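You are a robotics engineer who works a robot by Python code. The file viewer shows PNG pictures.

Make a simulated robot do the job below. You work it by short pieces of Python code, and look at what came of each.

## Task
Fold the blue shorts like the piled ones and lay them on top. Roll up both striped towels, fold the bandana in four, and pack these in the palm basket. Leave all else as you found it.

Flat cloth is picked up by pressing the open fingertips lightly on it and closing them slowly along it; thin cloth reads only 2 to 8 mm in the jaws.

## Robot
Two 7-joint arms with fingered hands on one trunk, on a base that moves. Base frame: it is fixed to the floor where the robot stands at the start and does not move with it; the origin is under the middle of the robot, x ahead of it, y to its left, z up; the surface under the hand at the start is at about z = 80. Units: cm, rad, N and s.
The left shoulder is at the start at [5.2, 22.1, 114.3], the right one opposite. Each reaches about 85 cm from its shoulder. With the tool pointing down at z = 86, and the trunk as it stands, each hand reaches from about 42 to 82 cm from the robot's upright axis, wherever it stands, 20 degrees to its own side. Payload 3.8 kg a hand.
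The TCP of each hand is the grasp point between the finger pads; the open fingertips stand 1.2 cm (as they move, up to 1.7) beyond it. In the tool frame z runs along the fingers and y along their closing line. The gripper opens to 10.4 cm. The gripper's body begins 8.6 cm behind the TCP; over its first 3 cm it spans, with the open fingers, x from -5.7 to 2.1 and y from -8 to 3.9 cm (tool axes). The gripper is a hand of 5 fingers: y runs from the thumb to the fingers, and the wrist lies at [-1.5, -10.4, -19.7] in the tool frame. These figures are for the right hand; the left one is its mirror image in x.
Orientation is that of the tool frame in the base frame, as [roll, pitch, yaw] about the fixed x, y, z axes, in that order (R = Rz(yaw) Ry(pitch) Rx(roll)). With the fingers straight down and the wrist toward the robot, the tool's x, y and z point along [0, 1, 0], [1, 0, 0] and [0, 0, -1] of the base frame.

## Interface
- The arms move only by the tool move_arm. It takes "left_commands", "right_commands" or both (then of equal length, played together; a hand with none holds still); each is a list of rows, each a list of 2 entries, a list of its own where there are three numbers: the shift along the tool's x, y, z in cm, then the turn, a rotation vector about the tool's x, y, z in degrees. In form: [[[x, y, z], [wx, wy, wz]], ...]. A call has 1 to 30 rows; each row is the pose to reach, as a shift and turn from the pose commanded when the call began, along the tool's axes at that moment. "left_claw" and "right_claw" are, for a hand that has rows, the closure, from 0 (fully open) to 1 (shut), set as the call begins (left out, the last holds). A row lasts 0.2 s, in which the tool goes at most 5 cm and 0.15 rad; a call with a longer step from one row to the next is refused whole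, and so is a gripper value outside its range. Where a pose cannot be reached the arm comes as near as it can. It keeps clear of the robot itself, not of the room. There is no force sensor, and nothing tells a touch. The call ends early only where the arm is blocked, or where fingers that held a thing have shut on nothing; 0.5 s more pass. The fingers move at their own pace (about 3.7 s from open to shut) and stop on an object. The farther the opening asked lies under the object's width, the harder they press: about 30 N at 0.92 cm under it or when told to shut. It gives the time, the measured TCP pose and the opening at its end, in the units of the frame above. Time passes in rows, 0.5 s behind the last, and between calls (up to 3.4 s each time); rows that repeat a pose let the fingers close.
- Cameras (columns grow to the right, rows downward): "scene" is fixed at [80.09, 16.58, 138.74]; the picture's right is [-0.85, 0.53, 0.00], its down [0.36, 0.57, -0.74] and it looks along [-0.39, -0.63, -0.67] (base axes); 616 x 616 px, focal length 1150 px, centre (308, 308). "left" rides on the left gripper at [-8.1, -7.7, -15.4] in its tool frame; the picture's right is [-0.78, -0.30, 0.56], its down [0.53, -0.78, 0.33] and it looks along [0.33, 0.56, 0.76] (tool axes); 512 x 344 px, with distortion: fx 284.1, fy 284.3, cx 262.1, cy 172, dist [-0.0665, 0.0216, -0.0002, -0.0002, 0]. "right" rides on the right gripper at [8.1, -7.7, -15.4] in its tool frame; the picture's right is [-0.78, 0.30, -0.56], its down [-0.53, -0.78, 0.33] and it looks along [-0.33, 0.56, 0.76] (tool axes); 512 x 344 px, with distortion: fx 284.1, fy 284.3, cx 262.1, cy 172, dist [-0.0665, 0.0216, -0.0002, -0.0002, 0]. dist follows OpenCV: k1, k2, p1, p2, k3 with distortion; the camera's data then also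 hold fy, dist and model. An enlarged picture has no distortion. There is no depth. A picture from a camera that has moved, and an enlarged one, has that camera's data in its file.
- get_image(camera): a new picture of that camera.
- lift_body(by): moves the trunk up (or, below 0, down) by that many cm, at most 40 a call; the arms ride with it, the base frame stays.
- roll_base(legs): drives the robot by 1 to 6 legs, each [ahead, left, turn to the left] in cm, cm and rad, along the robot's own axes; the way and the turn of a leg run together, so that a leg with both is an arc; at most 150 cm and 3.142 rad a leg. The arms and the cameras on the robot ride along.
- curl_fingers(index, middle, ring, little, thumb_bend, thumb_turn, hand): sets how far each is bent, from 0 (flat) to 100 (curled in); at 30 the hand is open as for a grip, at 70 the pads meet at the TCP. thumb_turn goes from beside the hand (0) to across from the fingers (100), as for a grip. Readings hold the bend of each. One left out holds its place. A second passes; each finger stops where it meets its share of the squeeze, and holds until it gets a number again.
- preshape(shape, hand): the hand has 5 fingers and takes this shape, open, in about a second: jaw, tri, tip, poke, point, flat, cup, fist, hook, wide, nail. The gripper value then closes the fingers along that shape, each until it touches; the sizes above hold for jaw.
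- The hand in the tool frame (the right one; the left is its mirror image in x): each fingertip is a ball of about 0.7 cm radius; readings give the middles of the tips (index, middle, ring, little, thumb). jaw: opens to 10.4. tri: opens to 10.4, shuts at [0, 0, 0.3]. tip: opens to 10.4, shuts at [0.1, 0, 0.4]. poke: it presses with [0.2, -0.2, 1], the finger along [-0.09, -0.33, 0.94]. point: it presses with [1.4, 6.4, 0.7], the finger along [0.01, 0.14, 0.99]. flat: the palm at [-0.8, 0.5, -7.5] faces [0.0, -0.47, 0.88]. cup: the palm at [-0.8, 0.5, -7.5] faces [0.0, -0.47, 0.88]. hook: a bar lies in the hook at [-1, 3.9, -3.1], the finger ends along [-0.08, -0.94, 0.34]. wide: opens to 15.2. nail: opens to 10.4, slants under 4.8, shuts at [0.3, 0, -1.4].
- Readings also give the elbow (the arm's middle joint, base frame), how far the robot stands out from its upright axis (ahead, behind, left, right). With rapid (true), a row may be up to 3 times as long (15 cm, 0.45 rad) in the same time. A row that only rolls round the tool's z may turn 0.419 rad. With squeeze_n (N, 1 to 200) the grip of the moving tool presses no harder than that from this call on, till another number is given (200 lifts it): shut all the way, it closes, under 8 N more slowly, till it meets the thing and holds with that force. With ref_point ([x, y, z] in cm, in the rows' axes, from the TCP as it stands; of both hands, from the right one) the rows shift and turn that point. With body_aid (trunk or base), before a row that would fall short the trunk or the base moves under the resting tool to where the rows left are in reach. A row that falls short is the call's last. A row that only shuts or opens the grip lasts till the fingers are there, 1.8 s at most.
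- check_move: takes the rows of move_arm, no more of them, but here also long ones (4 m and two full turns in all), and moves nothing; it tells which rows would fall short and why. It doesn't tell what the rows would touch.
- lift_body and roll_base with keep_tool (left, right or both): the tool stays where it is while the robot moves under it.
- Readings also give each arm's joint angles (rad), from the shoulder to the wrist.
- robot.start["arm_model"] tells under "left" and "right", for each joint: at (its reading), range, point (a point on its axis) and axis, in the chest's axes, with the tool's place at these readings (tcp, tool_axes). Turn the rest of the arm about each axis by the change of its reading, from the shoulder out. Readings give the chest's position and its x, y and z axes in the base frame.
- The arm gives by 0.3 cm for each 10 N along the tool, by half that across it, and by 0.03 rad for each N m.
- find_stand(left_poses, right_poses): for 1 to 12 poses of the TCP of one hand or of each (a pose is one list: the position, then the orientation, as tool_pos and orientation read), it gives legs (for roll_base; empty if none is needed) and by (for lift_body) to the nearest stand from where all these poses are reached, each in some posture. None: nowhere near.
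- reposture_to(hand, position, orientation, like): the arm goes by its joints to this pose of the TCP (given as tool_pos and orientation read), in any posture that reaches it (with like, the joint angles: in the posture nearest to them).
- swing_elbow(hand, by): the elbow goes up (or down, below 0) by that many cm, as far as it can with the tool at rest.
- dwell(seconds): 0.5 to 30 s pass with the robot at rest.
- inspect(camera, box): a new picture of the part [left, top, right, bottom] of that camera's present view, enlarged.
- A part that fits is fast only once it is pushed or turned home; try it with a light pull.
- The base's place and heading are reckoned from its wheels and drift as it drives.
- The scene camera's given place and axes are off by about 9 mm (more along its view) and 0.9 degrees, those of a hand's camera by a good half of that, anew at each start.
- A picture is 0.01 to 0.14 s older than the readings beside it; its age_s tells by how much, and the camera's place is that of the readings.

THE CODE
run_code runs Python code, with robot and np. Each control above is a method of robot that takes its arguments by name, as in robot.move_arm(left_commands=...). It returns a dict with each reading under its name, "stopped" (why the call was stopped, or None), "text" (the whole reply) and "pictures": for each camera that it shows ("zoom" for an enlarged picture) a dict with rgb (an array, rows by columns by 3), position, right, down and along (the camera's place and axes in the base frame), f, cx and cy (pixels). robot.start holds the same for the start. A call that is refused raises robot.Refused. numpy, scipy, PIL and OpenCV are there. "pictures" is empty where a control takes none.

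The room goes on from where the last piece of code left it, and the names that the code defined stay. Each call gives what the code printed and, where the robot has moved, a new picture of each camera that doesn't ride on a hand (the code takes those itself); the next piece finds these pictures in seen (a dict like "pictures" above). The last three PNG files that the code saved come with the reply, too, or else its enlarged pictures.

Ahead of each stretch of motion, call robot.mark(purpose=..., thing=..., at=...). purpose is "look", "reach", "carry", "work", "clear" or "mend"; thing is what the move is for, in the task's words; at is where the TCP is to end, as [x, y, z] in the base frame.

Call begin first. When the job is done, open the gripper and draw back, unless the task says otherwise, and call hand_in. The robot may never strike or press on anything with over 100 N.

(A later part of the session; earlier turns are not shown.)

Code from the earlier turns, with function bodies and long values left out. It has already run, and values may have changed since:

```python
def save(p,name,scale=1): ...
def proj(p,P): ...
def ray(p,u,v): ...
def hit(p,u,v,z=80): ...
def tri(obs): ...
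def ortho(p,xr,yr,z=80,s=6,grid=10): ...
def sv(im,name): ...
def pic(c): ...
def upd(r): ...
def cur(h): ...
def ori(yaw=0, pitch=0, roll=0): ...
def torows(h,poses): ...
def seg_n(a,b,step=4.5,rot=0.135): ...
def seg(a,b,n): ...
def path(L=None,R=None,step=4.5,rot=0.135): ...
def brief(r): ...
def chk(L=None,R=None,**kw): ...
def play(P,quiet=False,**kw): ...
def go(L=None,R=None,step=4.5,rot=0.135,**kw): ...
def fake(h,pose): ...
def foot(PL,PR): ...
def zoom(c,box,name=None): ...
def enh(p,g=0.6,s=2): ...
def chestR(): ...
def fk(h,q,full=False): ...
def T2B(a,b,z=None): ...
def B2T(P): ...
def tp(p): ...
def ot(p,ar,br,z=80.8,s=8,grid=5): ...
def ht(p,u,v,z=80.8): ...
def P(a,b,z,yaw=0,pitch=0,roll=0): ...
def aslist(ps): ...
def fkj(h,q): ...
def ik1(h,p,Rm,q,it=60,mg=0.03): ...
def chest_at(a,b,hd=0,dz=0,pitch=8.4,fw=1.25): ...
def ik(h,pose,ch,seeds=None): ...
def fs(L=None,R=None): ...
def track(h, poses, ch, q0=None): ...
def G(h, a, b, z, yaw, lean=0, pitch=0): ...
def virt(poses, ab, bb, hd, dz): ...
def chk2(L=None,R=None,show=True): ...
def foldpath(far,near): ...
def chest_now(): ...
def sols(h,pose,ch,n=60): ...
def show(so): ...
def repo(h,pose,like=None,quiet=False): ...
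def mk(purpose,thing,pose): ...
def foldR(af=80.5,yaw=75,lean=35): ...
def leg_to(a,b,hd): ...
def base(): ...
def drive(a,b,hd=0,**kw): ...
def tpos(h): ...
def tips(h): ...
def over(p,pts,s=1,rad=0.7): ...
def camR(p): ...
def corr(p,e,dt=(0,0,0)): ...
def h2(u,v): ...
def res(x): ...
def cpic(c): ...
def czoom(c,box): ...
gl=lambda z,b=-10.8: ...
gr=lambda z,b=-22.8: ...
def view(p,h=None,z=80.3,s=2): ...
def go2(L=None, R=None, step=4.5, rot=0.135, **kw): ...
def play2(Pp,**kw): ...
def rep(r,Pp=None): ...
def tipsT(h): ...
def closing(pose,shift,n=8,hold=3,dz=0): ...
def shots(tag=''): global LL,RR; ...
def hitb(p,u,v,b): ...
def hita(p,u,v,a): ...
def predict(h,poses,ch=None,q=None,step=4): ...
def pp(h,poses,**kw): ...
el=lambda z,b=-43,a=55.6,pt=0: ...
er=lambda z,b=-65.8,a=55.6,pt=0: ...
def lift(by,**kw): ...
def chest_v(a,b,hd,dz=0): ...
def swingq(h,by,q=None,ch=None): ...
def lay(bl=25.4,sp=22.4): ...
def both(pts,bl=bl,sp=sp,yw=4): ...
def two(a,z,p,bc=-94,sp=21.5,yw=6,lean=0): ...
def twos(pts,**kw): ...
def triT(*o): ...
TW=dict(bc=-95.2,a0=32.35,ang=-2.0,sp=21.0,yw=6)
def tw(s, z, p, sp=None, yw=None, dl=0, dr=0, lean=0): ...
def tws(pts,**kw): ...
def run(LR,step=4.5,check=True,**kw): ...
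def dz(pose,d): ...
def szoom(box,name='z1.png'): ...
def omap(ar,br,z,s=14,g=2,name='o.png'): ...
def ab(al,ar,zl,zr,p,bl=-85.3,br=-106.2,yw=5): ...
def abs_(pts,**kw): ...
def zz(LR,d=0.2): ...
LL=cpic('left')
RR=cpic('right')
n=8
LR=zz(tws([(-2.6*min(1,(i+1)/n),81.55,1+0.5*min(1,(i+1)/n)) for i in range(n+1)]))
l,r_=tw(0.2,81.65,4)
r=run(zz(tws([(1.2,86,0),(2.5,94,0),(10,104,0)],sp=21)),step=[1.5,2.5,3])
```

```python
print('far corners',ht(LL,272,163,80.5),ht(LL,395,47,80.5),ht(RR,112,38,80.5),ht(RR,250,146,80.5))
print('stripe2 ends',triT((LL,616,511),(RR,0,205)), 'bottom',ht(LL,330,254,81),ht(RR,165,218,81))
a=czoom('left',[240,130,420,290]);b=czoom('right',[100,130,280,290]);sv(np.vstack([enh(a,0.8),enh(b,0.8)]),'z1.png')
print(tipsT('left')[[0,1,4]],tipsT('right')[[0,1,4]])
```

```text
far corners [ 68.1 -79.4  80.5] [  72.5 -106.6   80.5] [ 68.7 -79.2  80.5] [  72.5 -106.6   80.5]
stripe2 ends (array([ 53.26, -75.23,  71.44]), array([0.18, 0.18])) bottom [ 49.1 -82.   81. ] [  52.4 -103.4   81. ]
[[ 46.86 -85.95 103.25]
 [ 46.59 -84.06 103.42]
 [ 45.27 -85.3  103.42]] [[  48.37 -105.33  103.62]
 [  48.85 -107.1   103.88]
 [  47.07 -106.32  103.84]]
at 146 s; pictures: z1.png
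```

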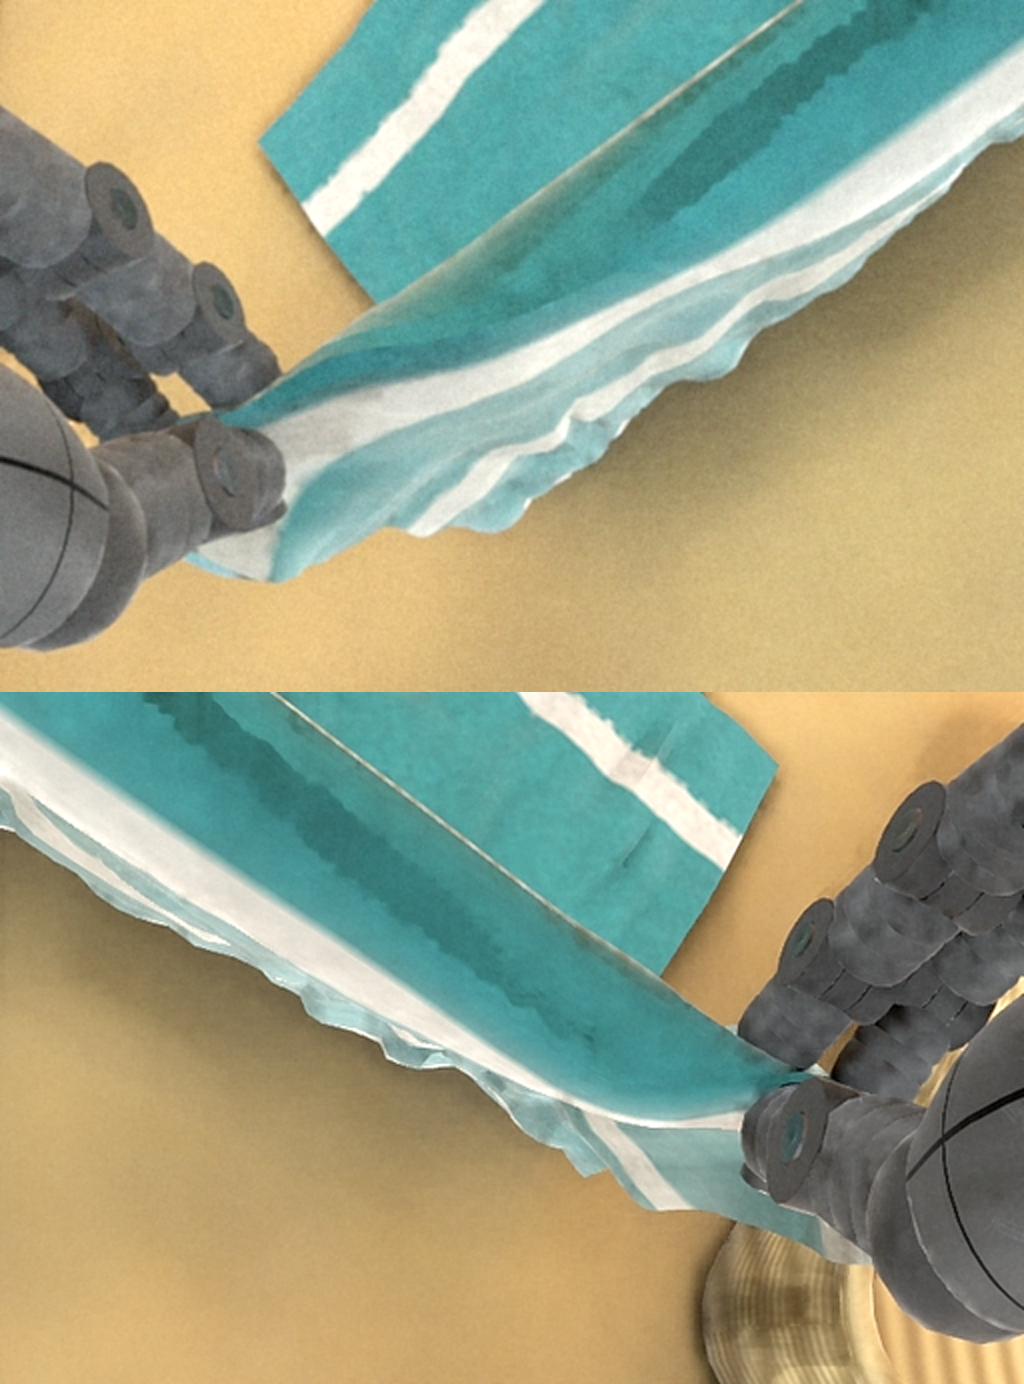

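```python
TW.update(bc=-97.3,a0=34.0,ang=6.5,sp=20.9,yw=6)
mk('work','teal striped towel',tw(4.5,83.3,-35)[1])
r=run(zz(tws([(4,95,-15),(-1.5,88.5,-35),(-1.8,86,-45)])),step=[2.5,2,1]); shots(); _=szoom([0,0,150,150])
```

```text
t 149.6
  left [ 30.95 -87.09  85.8 ] err [-0.08  0.03 -0.2 ] 0.3deg w 0.0 elbowT [ 21. -56. 101.] bend [68.0, 71.0, 72.0, 72.0, 70.0, 100.0]
  right [  33.33 -107.86   86.05] err [-0.07  0.03 -0.15] 0.2deg w 0.07 elbowT [  20. -135.  102.] bend [69.0, 70.0, 71.0, 71.0, 70.0, 100.0]
at 150 s; pictures: scene, l.png, r.png, z1.png
```

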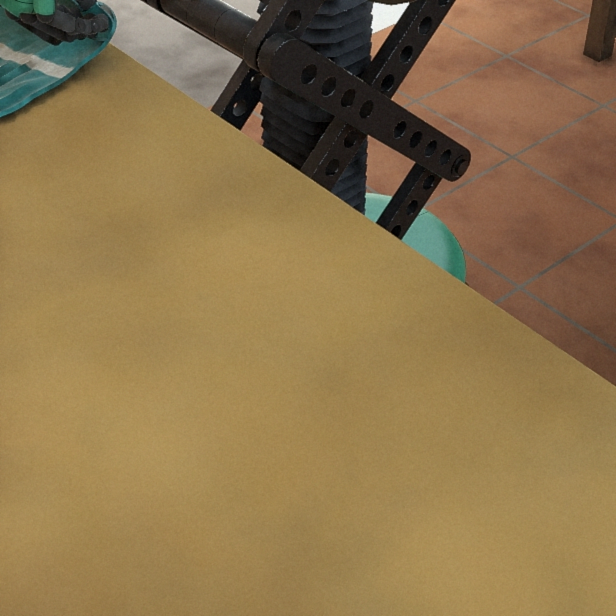

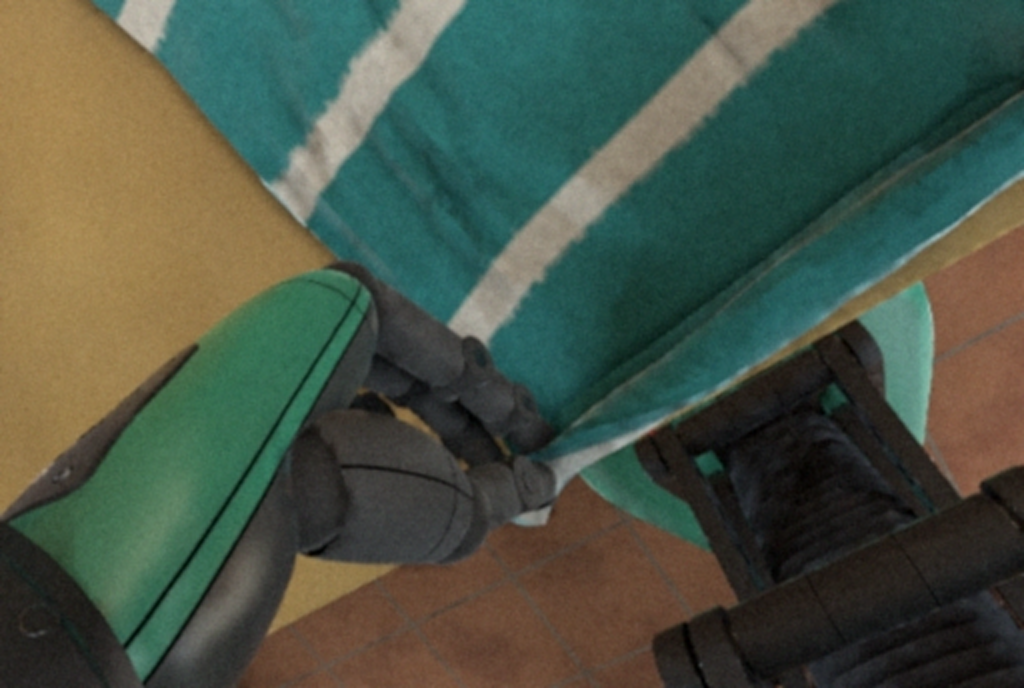

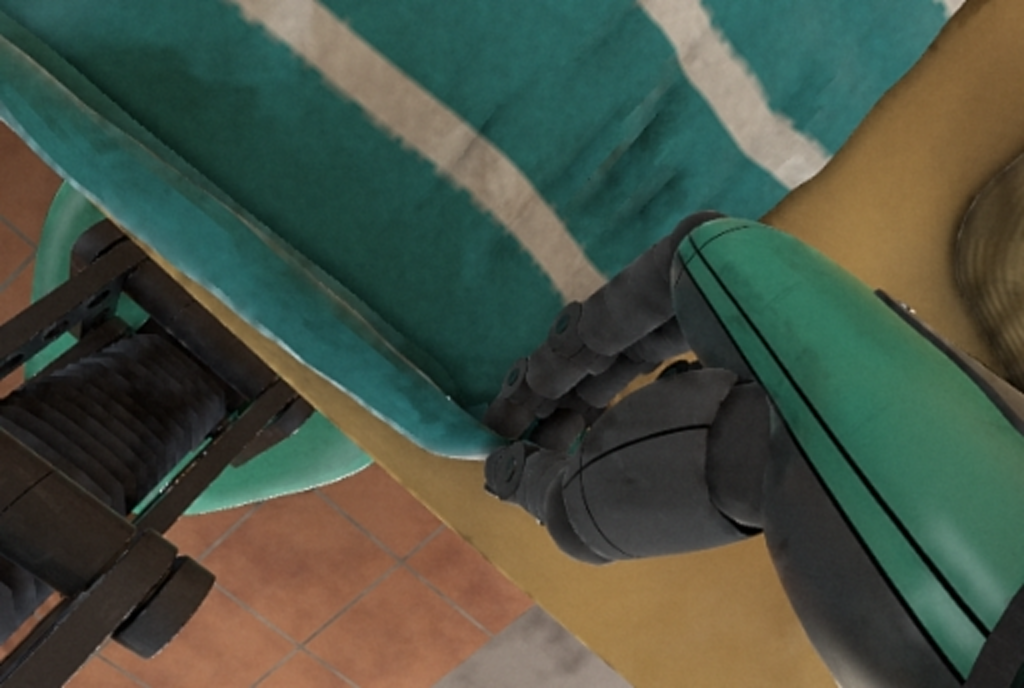

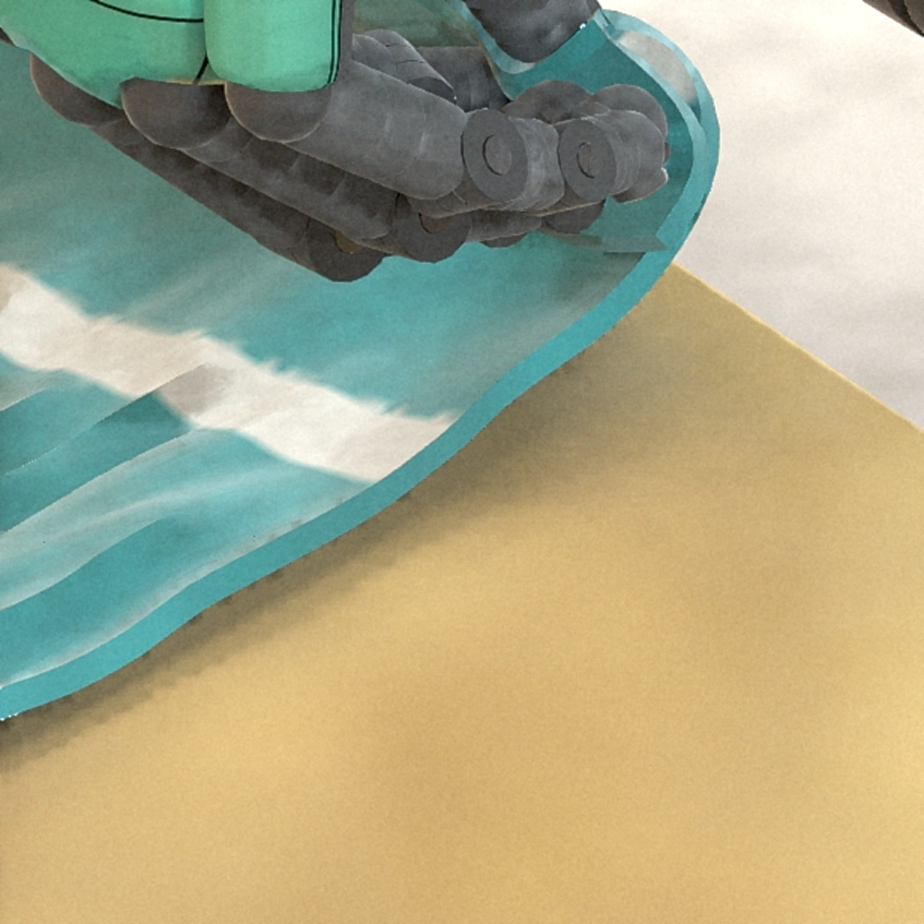

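```python
omap((24,60),(-118,-74),80.6)
```

```text
at 150 s; pictures: o.png
```

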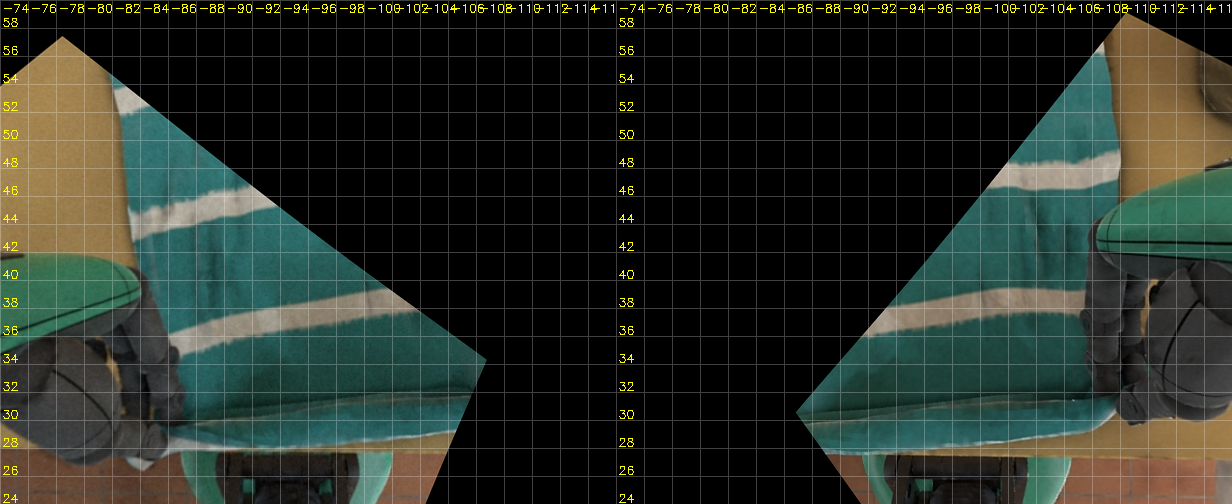

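```python
r=run(zz(tws([(0.8,85.3,-45),(3.2,84.3,-41),(4.8,83.5,-36)])),step=1.2)
r=run(zz(tws([(5.6,83.6,-32),(7.8,83.7,-25),(7.8,86.5,-15),(3.5,88,0)])),step=[0.2,0.8,1.5,2],left_claw=0.74,right_claw=0.74); shots(); omap((24,60),(-118,-74),82); _=szoom([0,20,130,150])
```

```text
t 152.3
  left [ 37.54 -86.29  83.36] err [-0.04  0.09 -0.14] 0.3deg w 0.0 elbowT [ 21. -57. 102.] bend [67.0, 70.0, 72.0, 72.0, 70.0, 100.0]
  right [  39.96 -107.11   83.67] err [ 0.    0.03 -0.03] 0.2deg w 0.05 elbowT [  21. -133.  102.] bend [69.0, 70.0, 71.0, 71.0, 70.0, 100.0]
t 155.5
  left [ 36.25 -86.41  87.85] err [-0.05  0.11 -0.15] 0.1deg w 2.86 elbowT [ 19. -53. 103.] bend [59.0, 59.0, 60.0, 60.0, 59.0, 100.0]
  right [  38.65 -107.24   88.17] err [-0.01  0.05 -0.03] 0.1deg w 2.84 elbowT [  14. -140.  104.] bend [59.0, 60.0, 60.0, 60.0, 59.0, 100.0]
at 155 s; pictures: scene, r.png, o.png, z1.png
```

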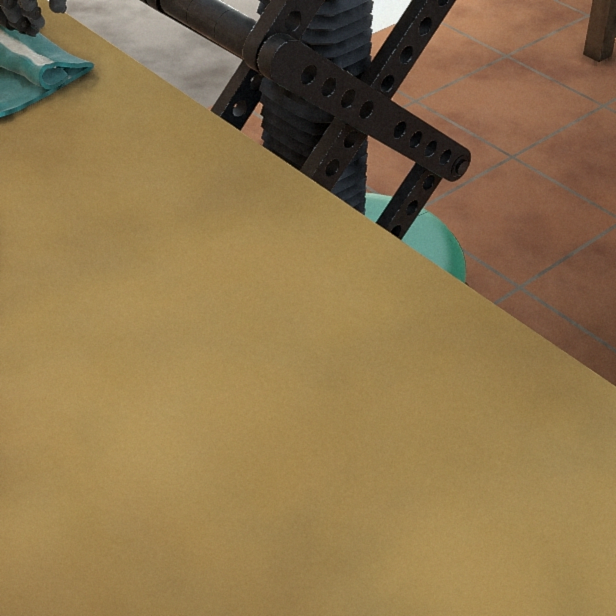

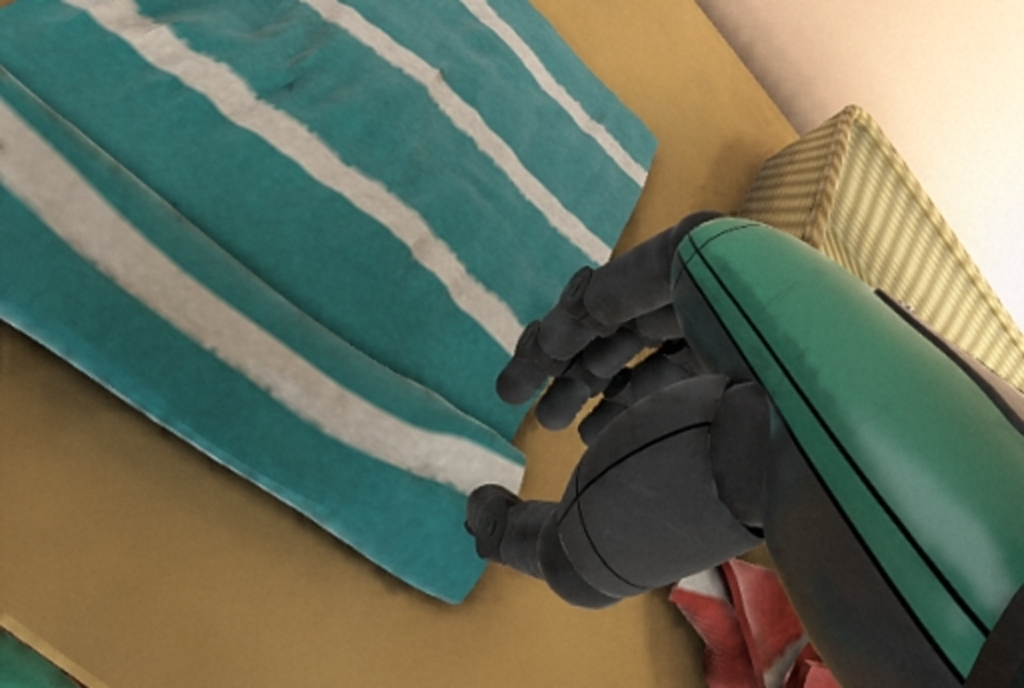

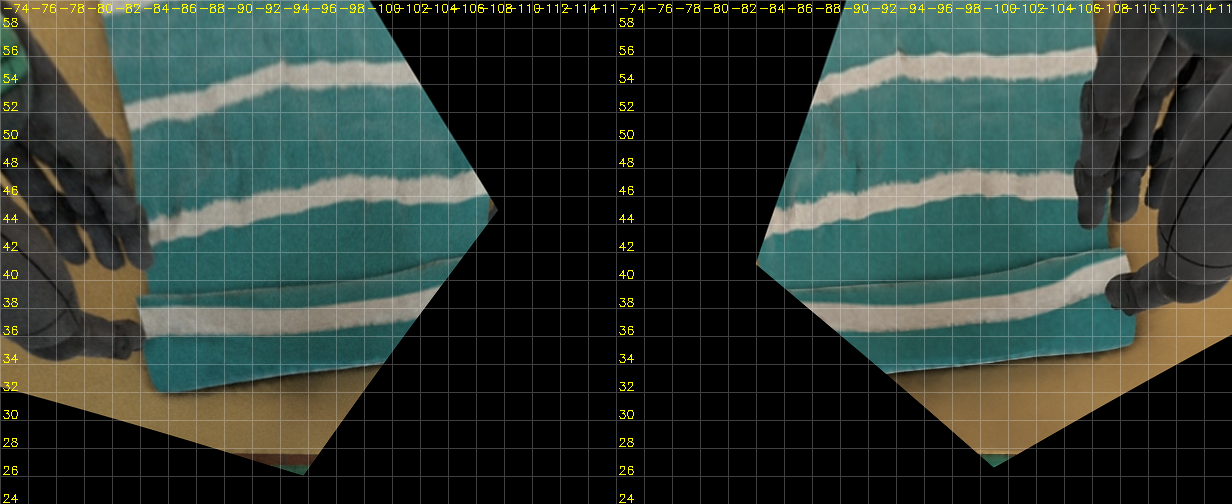

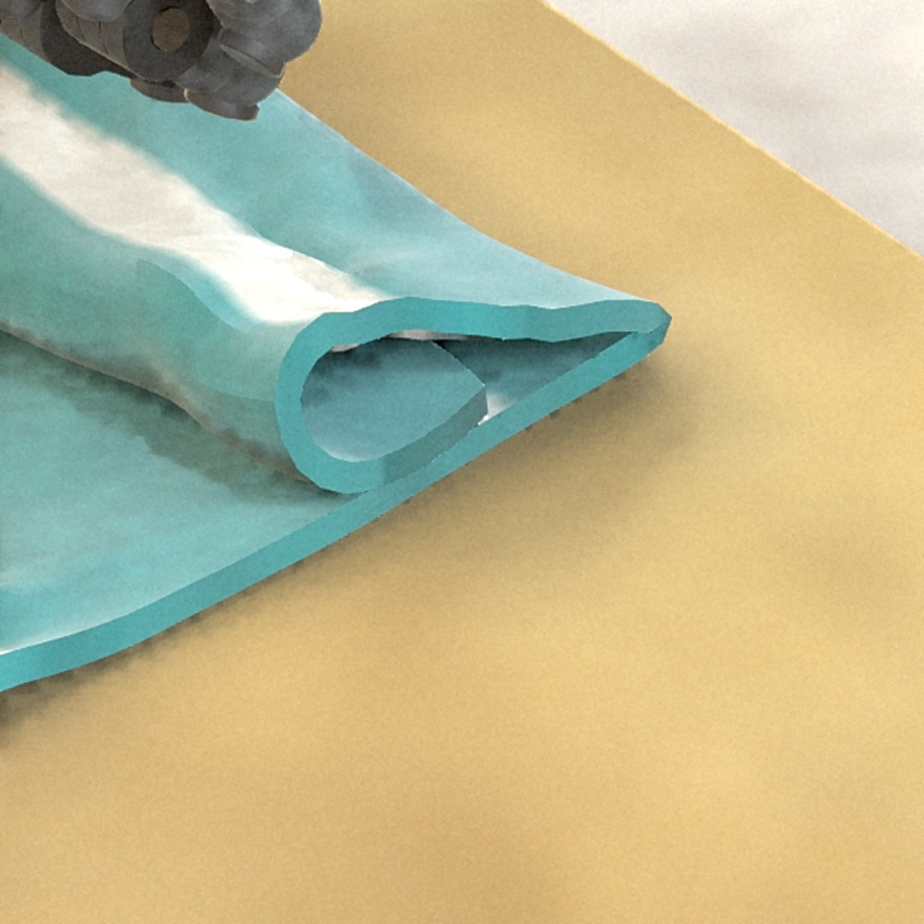

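```python
TW.update(bc=-97.3,a0=33.6,ang=7.5,sp=20.6,yw=6)
mk('work','teal striped towel',tw(2,82.8,-40)[1])
r=run(zz(tws([(3.3,85,5),(3.3,81.95,5)]),0.15),step=[0.5,0.8],left_claw=0.29,right_claw=0.29)
print(tipsT('left')[[0,1,4]],tipsT('right')[[0,1,4]])
n=13
LR=zz(tws([(3.3-2.6*min(1,(i+1)/n),81.95+0.25*min(1,(i+1)/n),5-5*min(1,(i+1)/n)) for i in range(n+2)]),0.15)
r=play2({'left':LR[0],'right':LR[1]},left_claw=1,right_claw=1)
shots(); _=szoom([0,10,140,150])
```

```text
t 158.1
  left [ 35.38 -86.52  81.76] err [-0.15  0.14 -0.19] 0.3deg w 7.33 elbowT [ 17. -53. 100.] bend [42.0, 42.0, 42.0, 42.0, 42.0, 99.0]
  right [  38.18 -107.03   82.05] err [-0.04  0.05 -0.05] 0.3deg w 7.31 elbowT [  12. -140.  102.] bend [42.0, 42.0, 42.0, 43.0, 42.0, 99.0]
[[ 39.8  -87.08  81.71]
 [ 39.62 -85.29  81.78]
 [ 30.89 -86.66  81.09]] [[  42.23 -105.4    82.02]
 [  42.69 -107.03   82.07]
 [  33.75 -108.03   81.43]]
t 161.6
  left [ 32.79 -86.95  82.12] err [-0.16  0.05 -0.08] 0.2deg w 0.29 elbowT [ 17. -53. 100.] bend [70.0, 71.0, 71.0, 71.0, 64.0, 100.0]
  right [  35.6  -107.37   82.36] err [-0.04  0.05  0.01] 0.5deg w 0.0 elbowT [  11. -141.  103.] bend [67.0, 70.0, 71.0, 72.0, 65.0, 100.0]
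at 162 s; pictures: scene, l.png, r.png, z1.png
```

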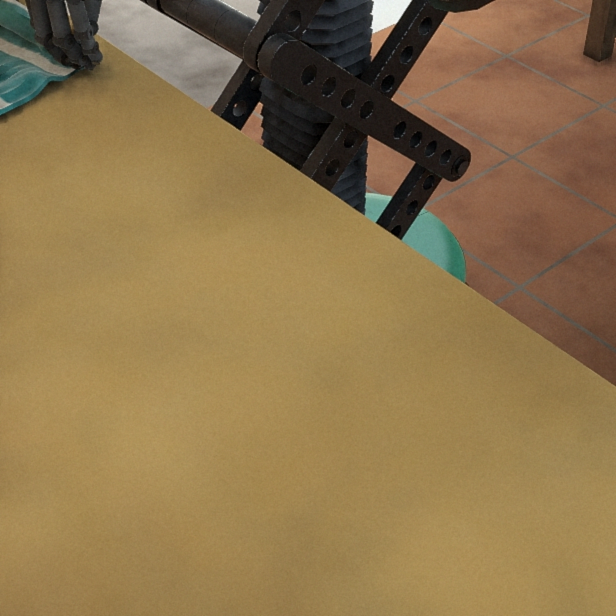

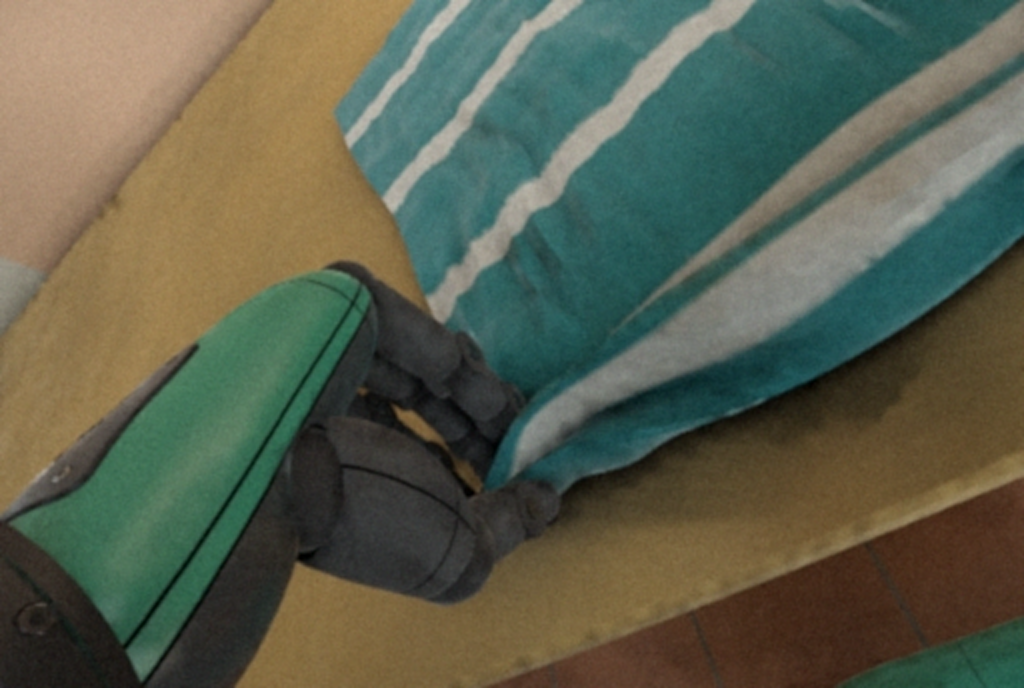

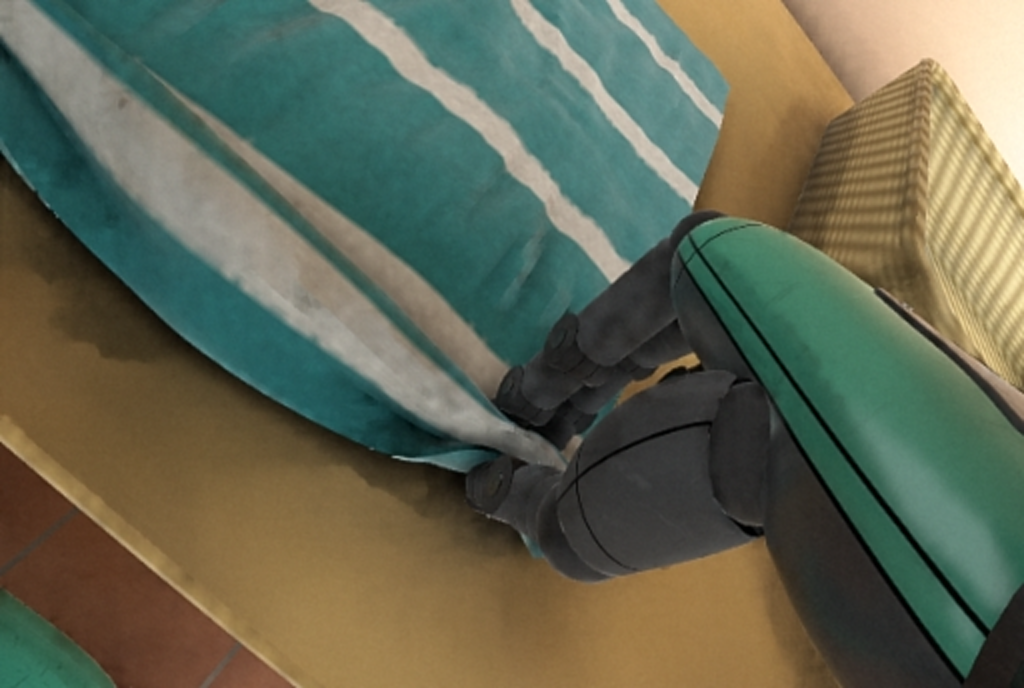

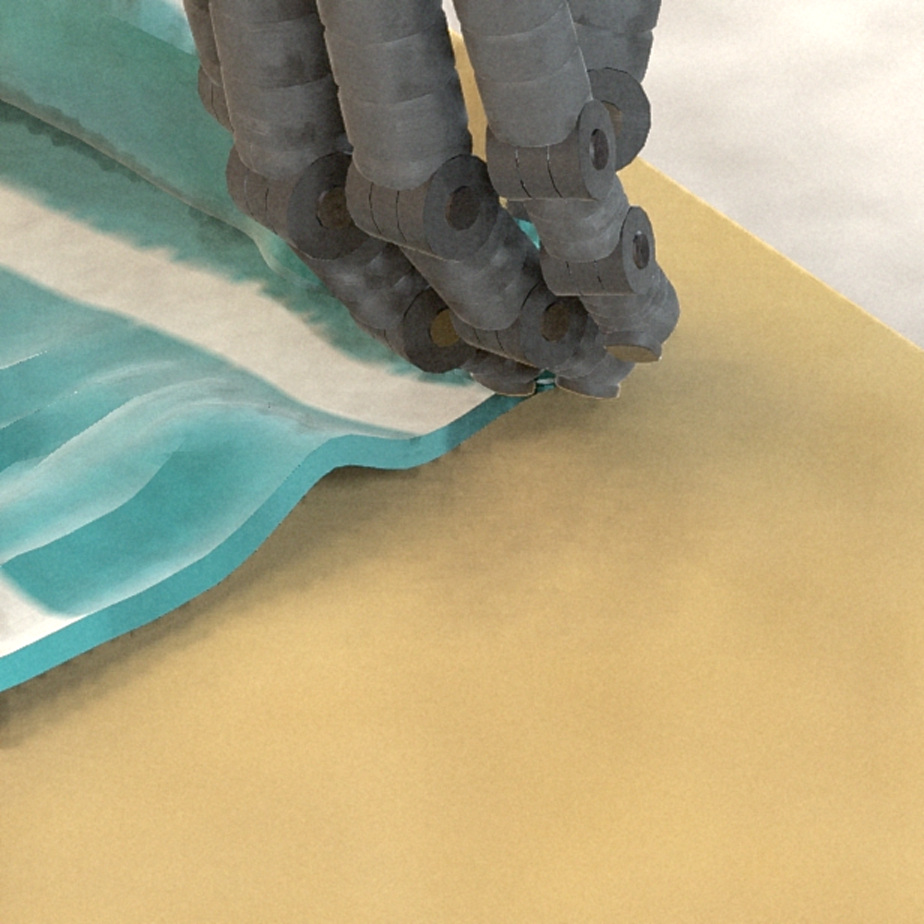

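```python
r=run(zz(tws([(1.2,84.0,-18),(3.0,84.6,-40),(5.0,83.8,-45)]),0.15),step=1.2)
shots(); _=szoom([0,0,140,140])
```

```text
t 164.0
  left [ 37.16 -86.38  83.68] err [-0.06  0.06 -0.12] 0.2deg w 0.0 elbowT [ 22. -58. 102.] bend [71.0, 71.0, 72.0, 72.0, 65.0, 100.0]
  right [  39.91 -106.8    83.97] err [0.01 0.06 0.02] 0.4deg w 0.0 elbowT [  23. -131.  102.] bend [69.0, 71.0, 72.0, 72.0, 66.0, 100.0]
at 164 s; pictures: scene, l.png, r.png, z1.png
```

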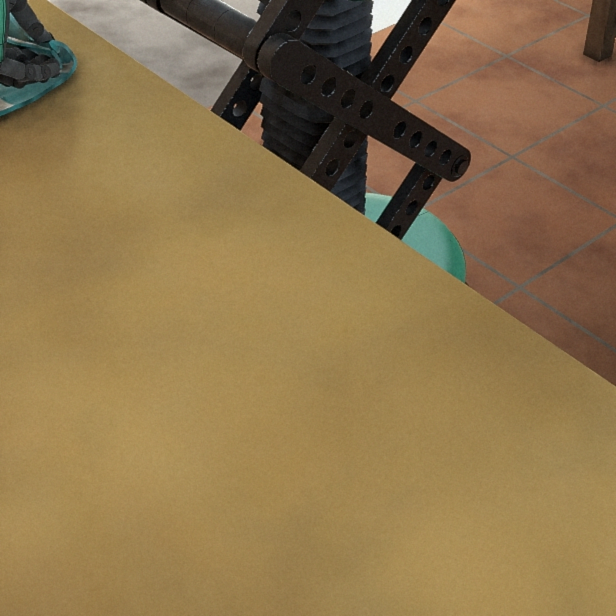

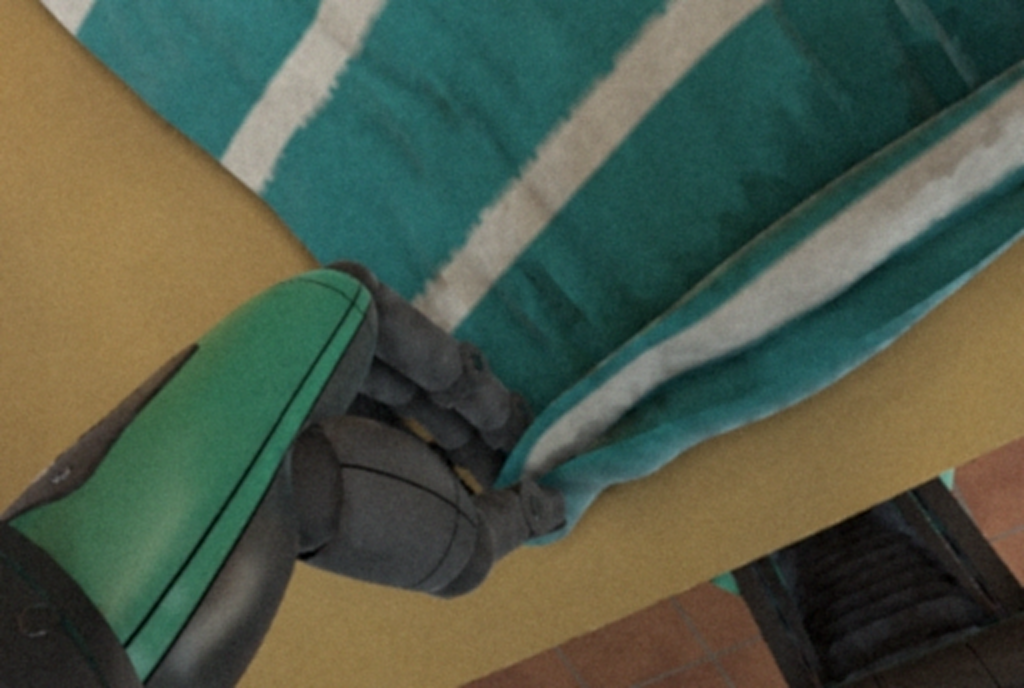

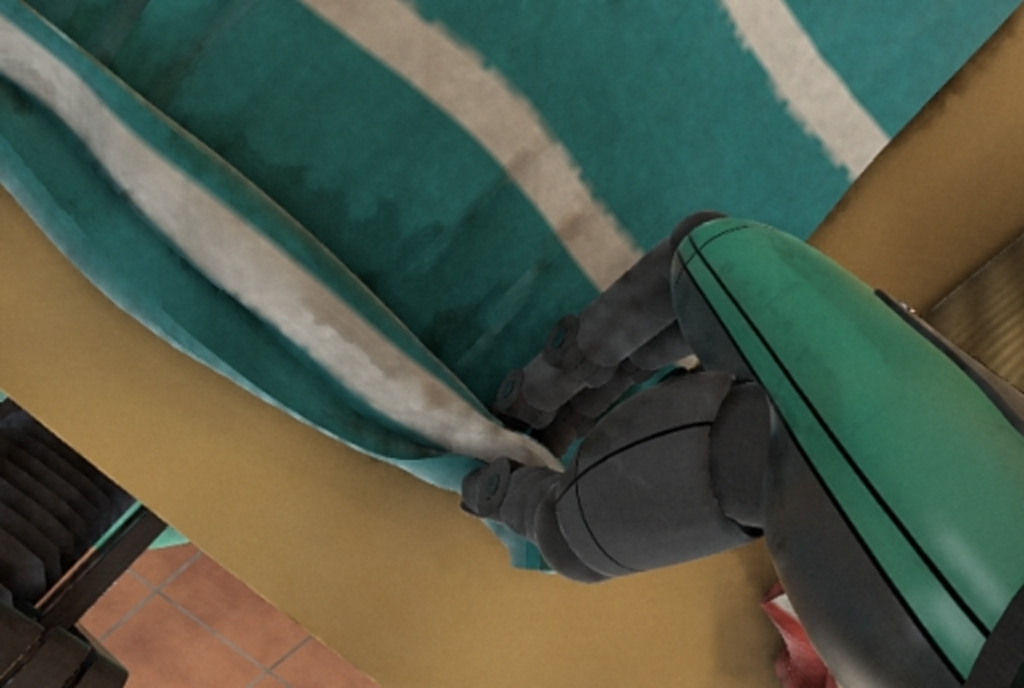

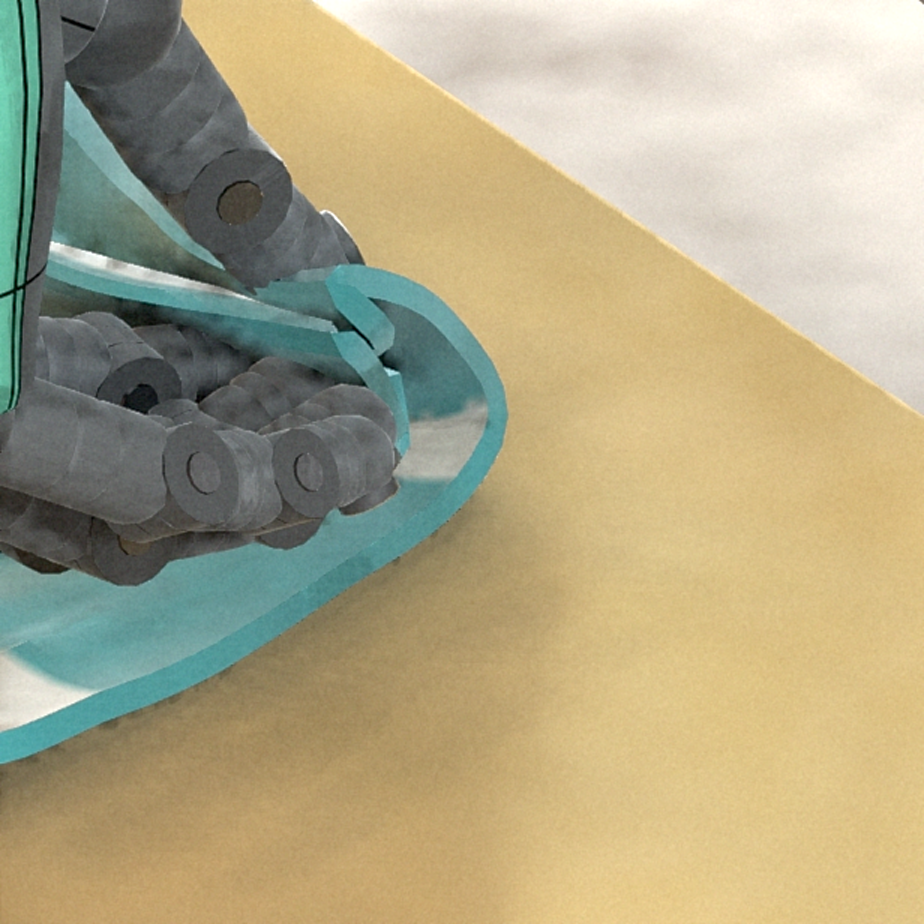

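```python
r=run(zz(tws([(2.8,83.6,-25),(1.4,82.7,-8)]),0.15),step=1.2)
r=run(zz(tws([(2.6,82.8,-4),(2.6,86,0),(1.5,88,5)]),0.15),step=[0.2,1.2,2],left_claw=0.6,right_claw=0.6); shots(); omap((24,60),(-118,-74),82); _=szoom([0,10,140,150])
```

```text
t 165.9
  left [ 33.51 -86.84  82.63] err [-0.14  0.06 -0.07] 0.2deg w 0.0 elbowT [ 18. -53. 101.] bend [68.0, 70.0, 72.0, 72.0, 67.0, 100.0]
  right [  36.28 -107.27   82.91] err [-0.06  0.06  0.06] 0.5deg w 0.0 elbowT [  14. -140.  103.] bend [65.0, 70.0, 72.0, 72.0, 66.0, 100.0]
t 168.7
  left [ 33.68 -86.81  87.93] err [-0.07  0.09 -0.07] 0.3deg w 4.28 elbowT [ 18. -53. 101.] bend [54.0, 54.0, 54.0, 54.0, 53.0, 100.0]
  right [  36.34 -107.3    88.16] err [-0.09  0.02  0.01] 0.3deg w 4.28 elbowT [  12. -142.  104.] bend [54.0, 54.0, 54.0, 54.0, 52.0, 100.0]
at 169 s; pictures: scene, r.png, o.png, z1.png
```

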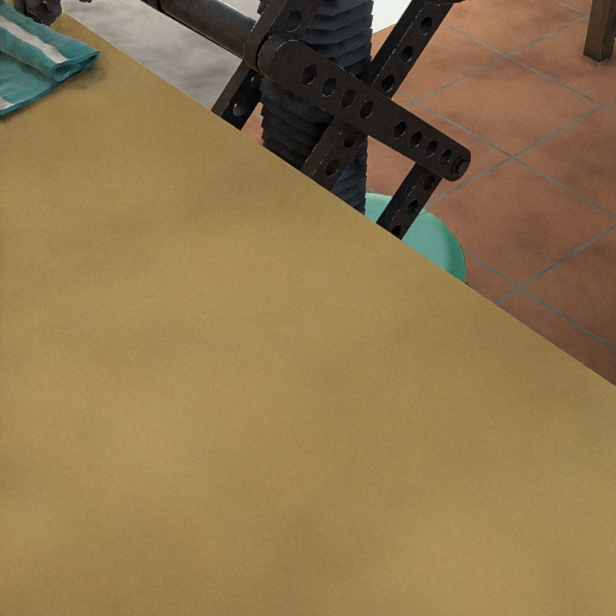

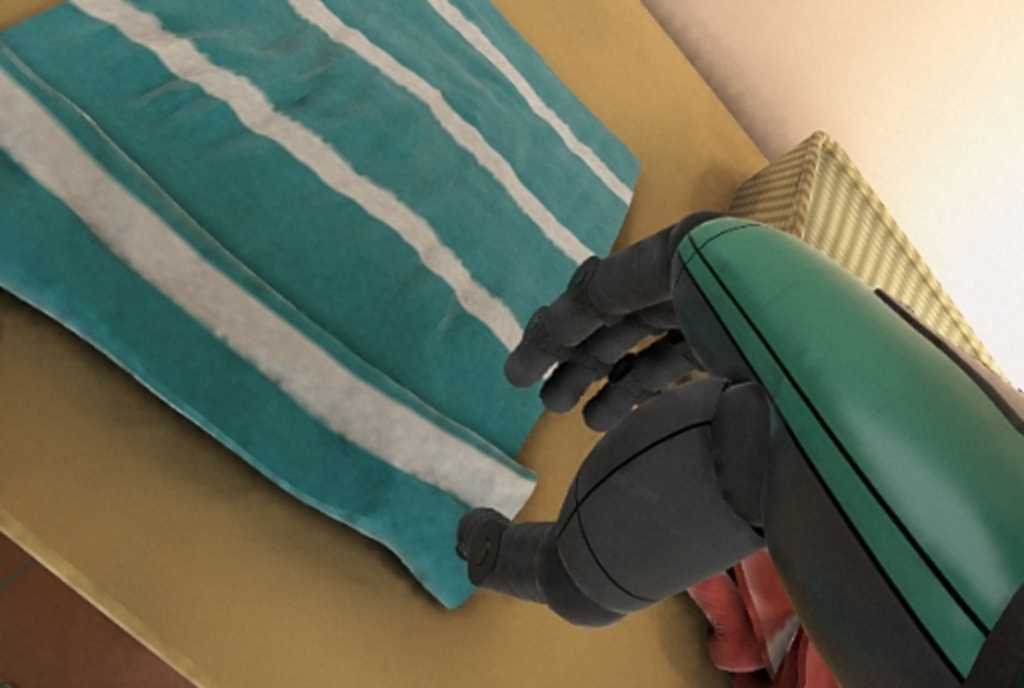

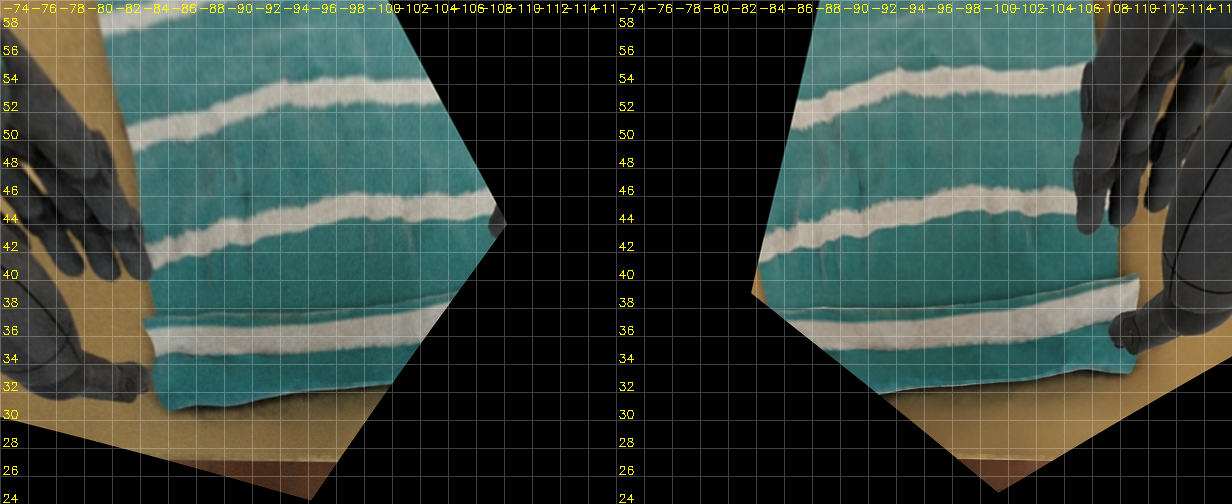

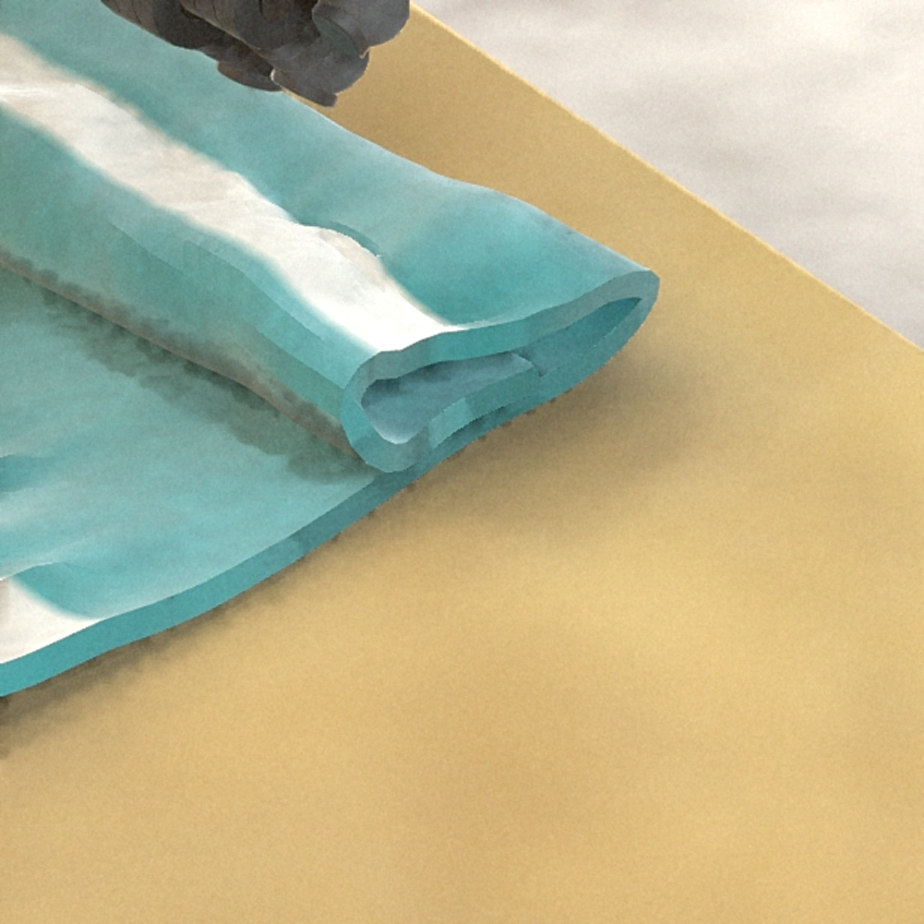

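```python
TW.update(bc=-97.9,a0=32.3,ang=6.5,sp=20.6,yw=6)
mk('work','teal striped towel',tw(9.5,83.5,-35)[1])
r=run(zz(tws([(0.2,84.3,4),(0.1,81.7,4)])),step=[2,0.8])
l,r_=tw(0.1,81.75,4)
r=play2({'left':closing(l,1.7,7,1),'right':closing(dz(r_,0.2),1.7,7,1)},left_claw=1.0,right_claw=1.0)
r=run(zz(tws([(2.4,84.2,-5),(4.6,85.8,-20),(7.4,85.3,-34),(9.2,83.9,-38)],sp=20.8)),step=1.4); shots(); _=szoom([0,0,140,140])
```

```text
NOT RUN: right hand would fall short: row 1 (row 1: joint 4 at its end (1 is at the shoulder); short by 1.2 cm and 0.0 rad; another posture of the arm reaches the last pose; with body_aid the robot looks for a place from which the rows are in reach)
Traceback (most recent call last):
  File "code76", line 5, in <module>
    r=play2({'left':closing(l,1.7,7,1),'right':closing(dz(r_,0.2),1.7,7,1)},left_claw=1.0,right_claw=1.0)
  File "code28", line 17, in play2
    r=upd(robot.move_arm(**{h+'_commands':torows(h,Pp[h][i:i+30]) for h in Pp},**kw))
          ~~~~~~~~~~~~~~^^^^^^^^^^^^^^^^^^^^^^^^^^^^^^^^^^^^^^^^^^^^^^^^^^^^^^^^^^^^
Refused: row 1 steps farther than a row can; nothing moved
at 169 s; pictures: scene
```

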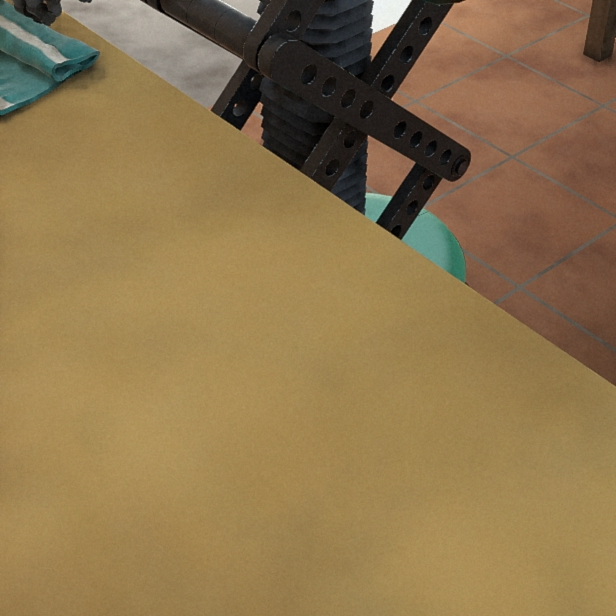

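```python
def run(LR,step=4.5,check=True,**kw):
    L,R=LR
    if check:
        t=chk2(L,R,False)
        if not t.startswith('every'): raise RuntimeError('NOT RUN: '+t[:600])
    return go2(L,R,step=step,**kw)
r=run(zz(tws([(1.0,84.3,-1),(0.6,81.7,0)])),step=[1.2,0.8],left_claw=0.68,right_claw=0.68)
print(tipsT('left')[[0,1,4]],tipsT('right')[[0,1,4]])
l,r_=tw(0.6,81.75,0)
r=play2({'left':closing(l,1.3,6,1),'right':closing(dz(r_,0.2),1.3,6,1)},left_claw=1.0,right_claw=1.0)
r=run(zz(tws([(2.5,84.2,-8),(4.6,85.8,-20),(7.4,85.3,-34),(9.2,83.9,-38)],sp=20.8)),step=1.4); shots(); _=szoom([0,0,140,140])
```

```text
t 170.8
  left [ 31.72 -87.58  82.08] err [-0.01  0.02  0.38] 0.9deg w 3.43 elbowT [ 17. -53. 100.] bend [57.0, 57.0, 57.0, 57.0, 57.0, 100.0]
  right [  34.19 -108.01   82.41] err [0.13 0.06 0.51] 1.0deg w 3.37 elbowT [  11. -142.  104.] bend [57.0, 57.0, 57.0, 57.0, 57.0, 100.0]
[[ 34.11 -88.16  81.74]
 [ 34.11 -86.46  81.72]
 [ 29.26 -87.6   81.71]] [[  36.37 -106.87   82.01]
 [  36.74 -108.53   82.06]
 [  31.75 -108.56   82.07]]
t 172.7
  left [ 32.99 -87.53  82.11] err [-0.04  0.06  0.36] 0.6deg w 0.07 elbowT [ 17. -54. 100.] bend [67.0, 67.0, 71.0, 71.0, 70.0, 100.0]
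  right [  35.4  -107.67   82.43] err [0.07 0.11 0.48] 0.8deg w 0.1 elbowT [  11. -141.  103.] bend [69.0, 70.0, 71.0, 71.0, 70.0, 100.0]
t 175.4
  left [ 40.17 -86.45  83.75] err [-0.09  0.08 -0.15] 0.3deg w 0.0 elbowT [ 23. -58. 102.] bend [67.0, 69.0, 71.0, 71.0, 70.0, 100.0]
  right [  42.59 -107.15   84.18] err [-0.03  0.04  0.08] 0.3deg w 0.0 elbowT [  23. -132.  102.] bend [67.0, 71.0, 72.0, 72.0, 71.0, 100.0]
at 176 s; pictures: scene, l.png, r.png, z1.png
```

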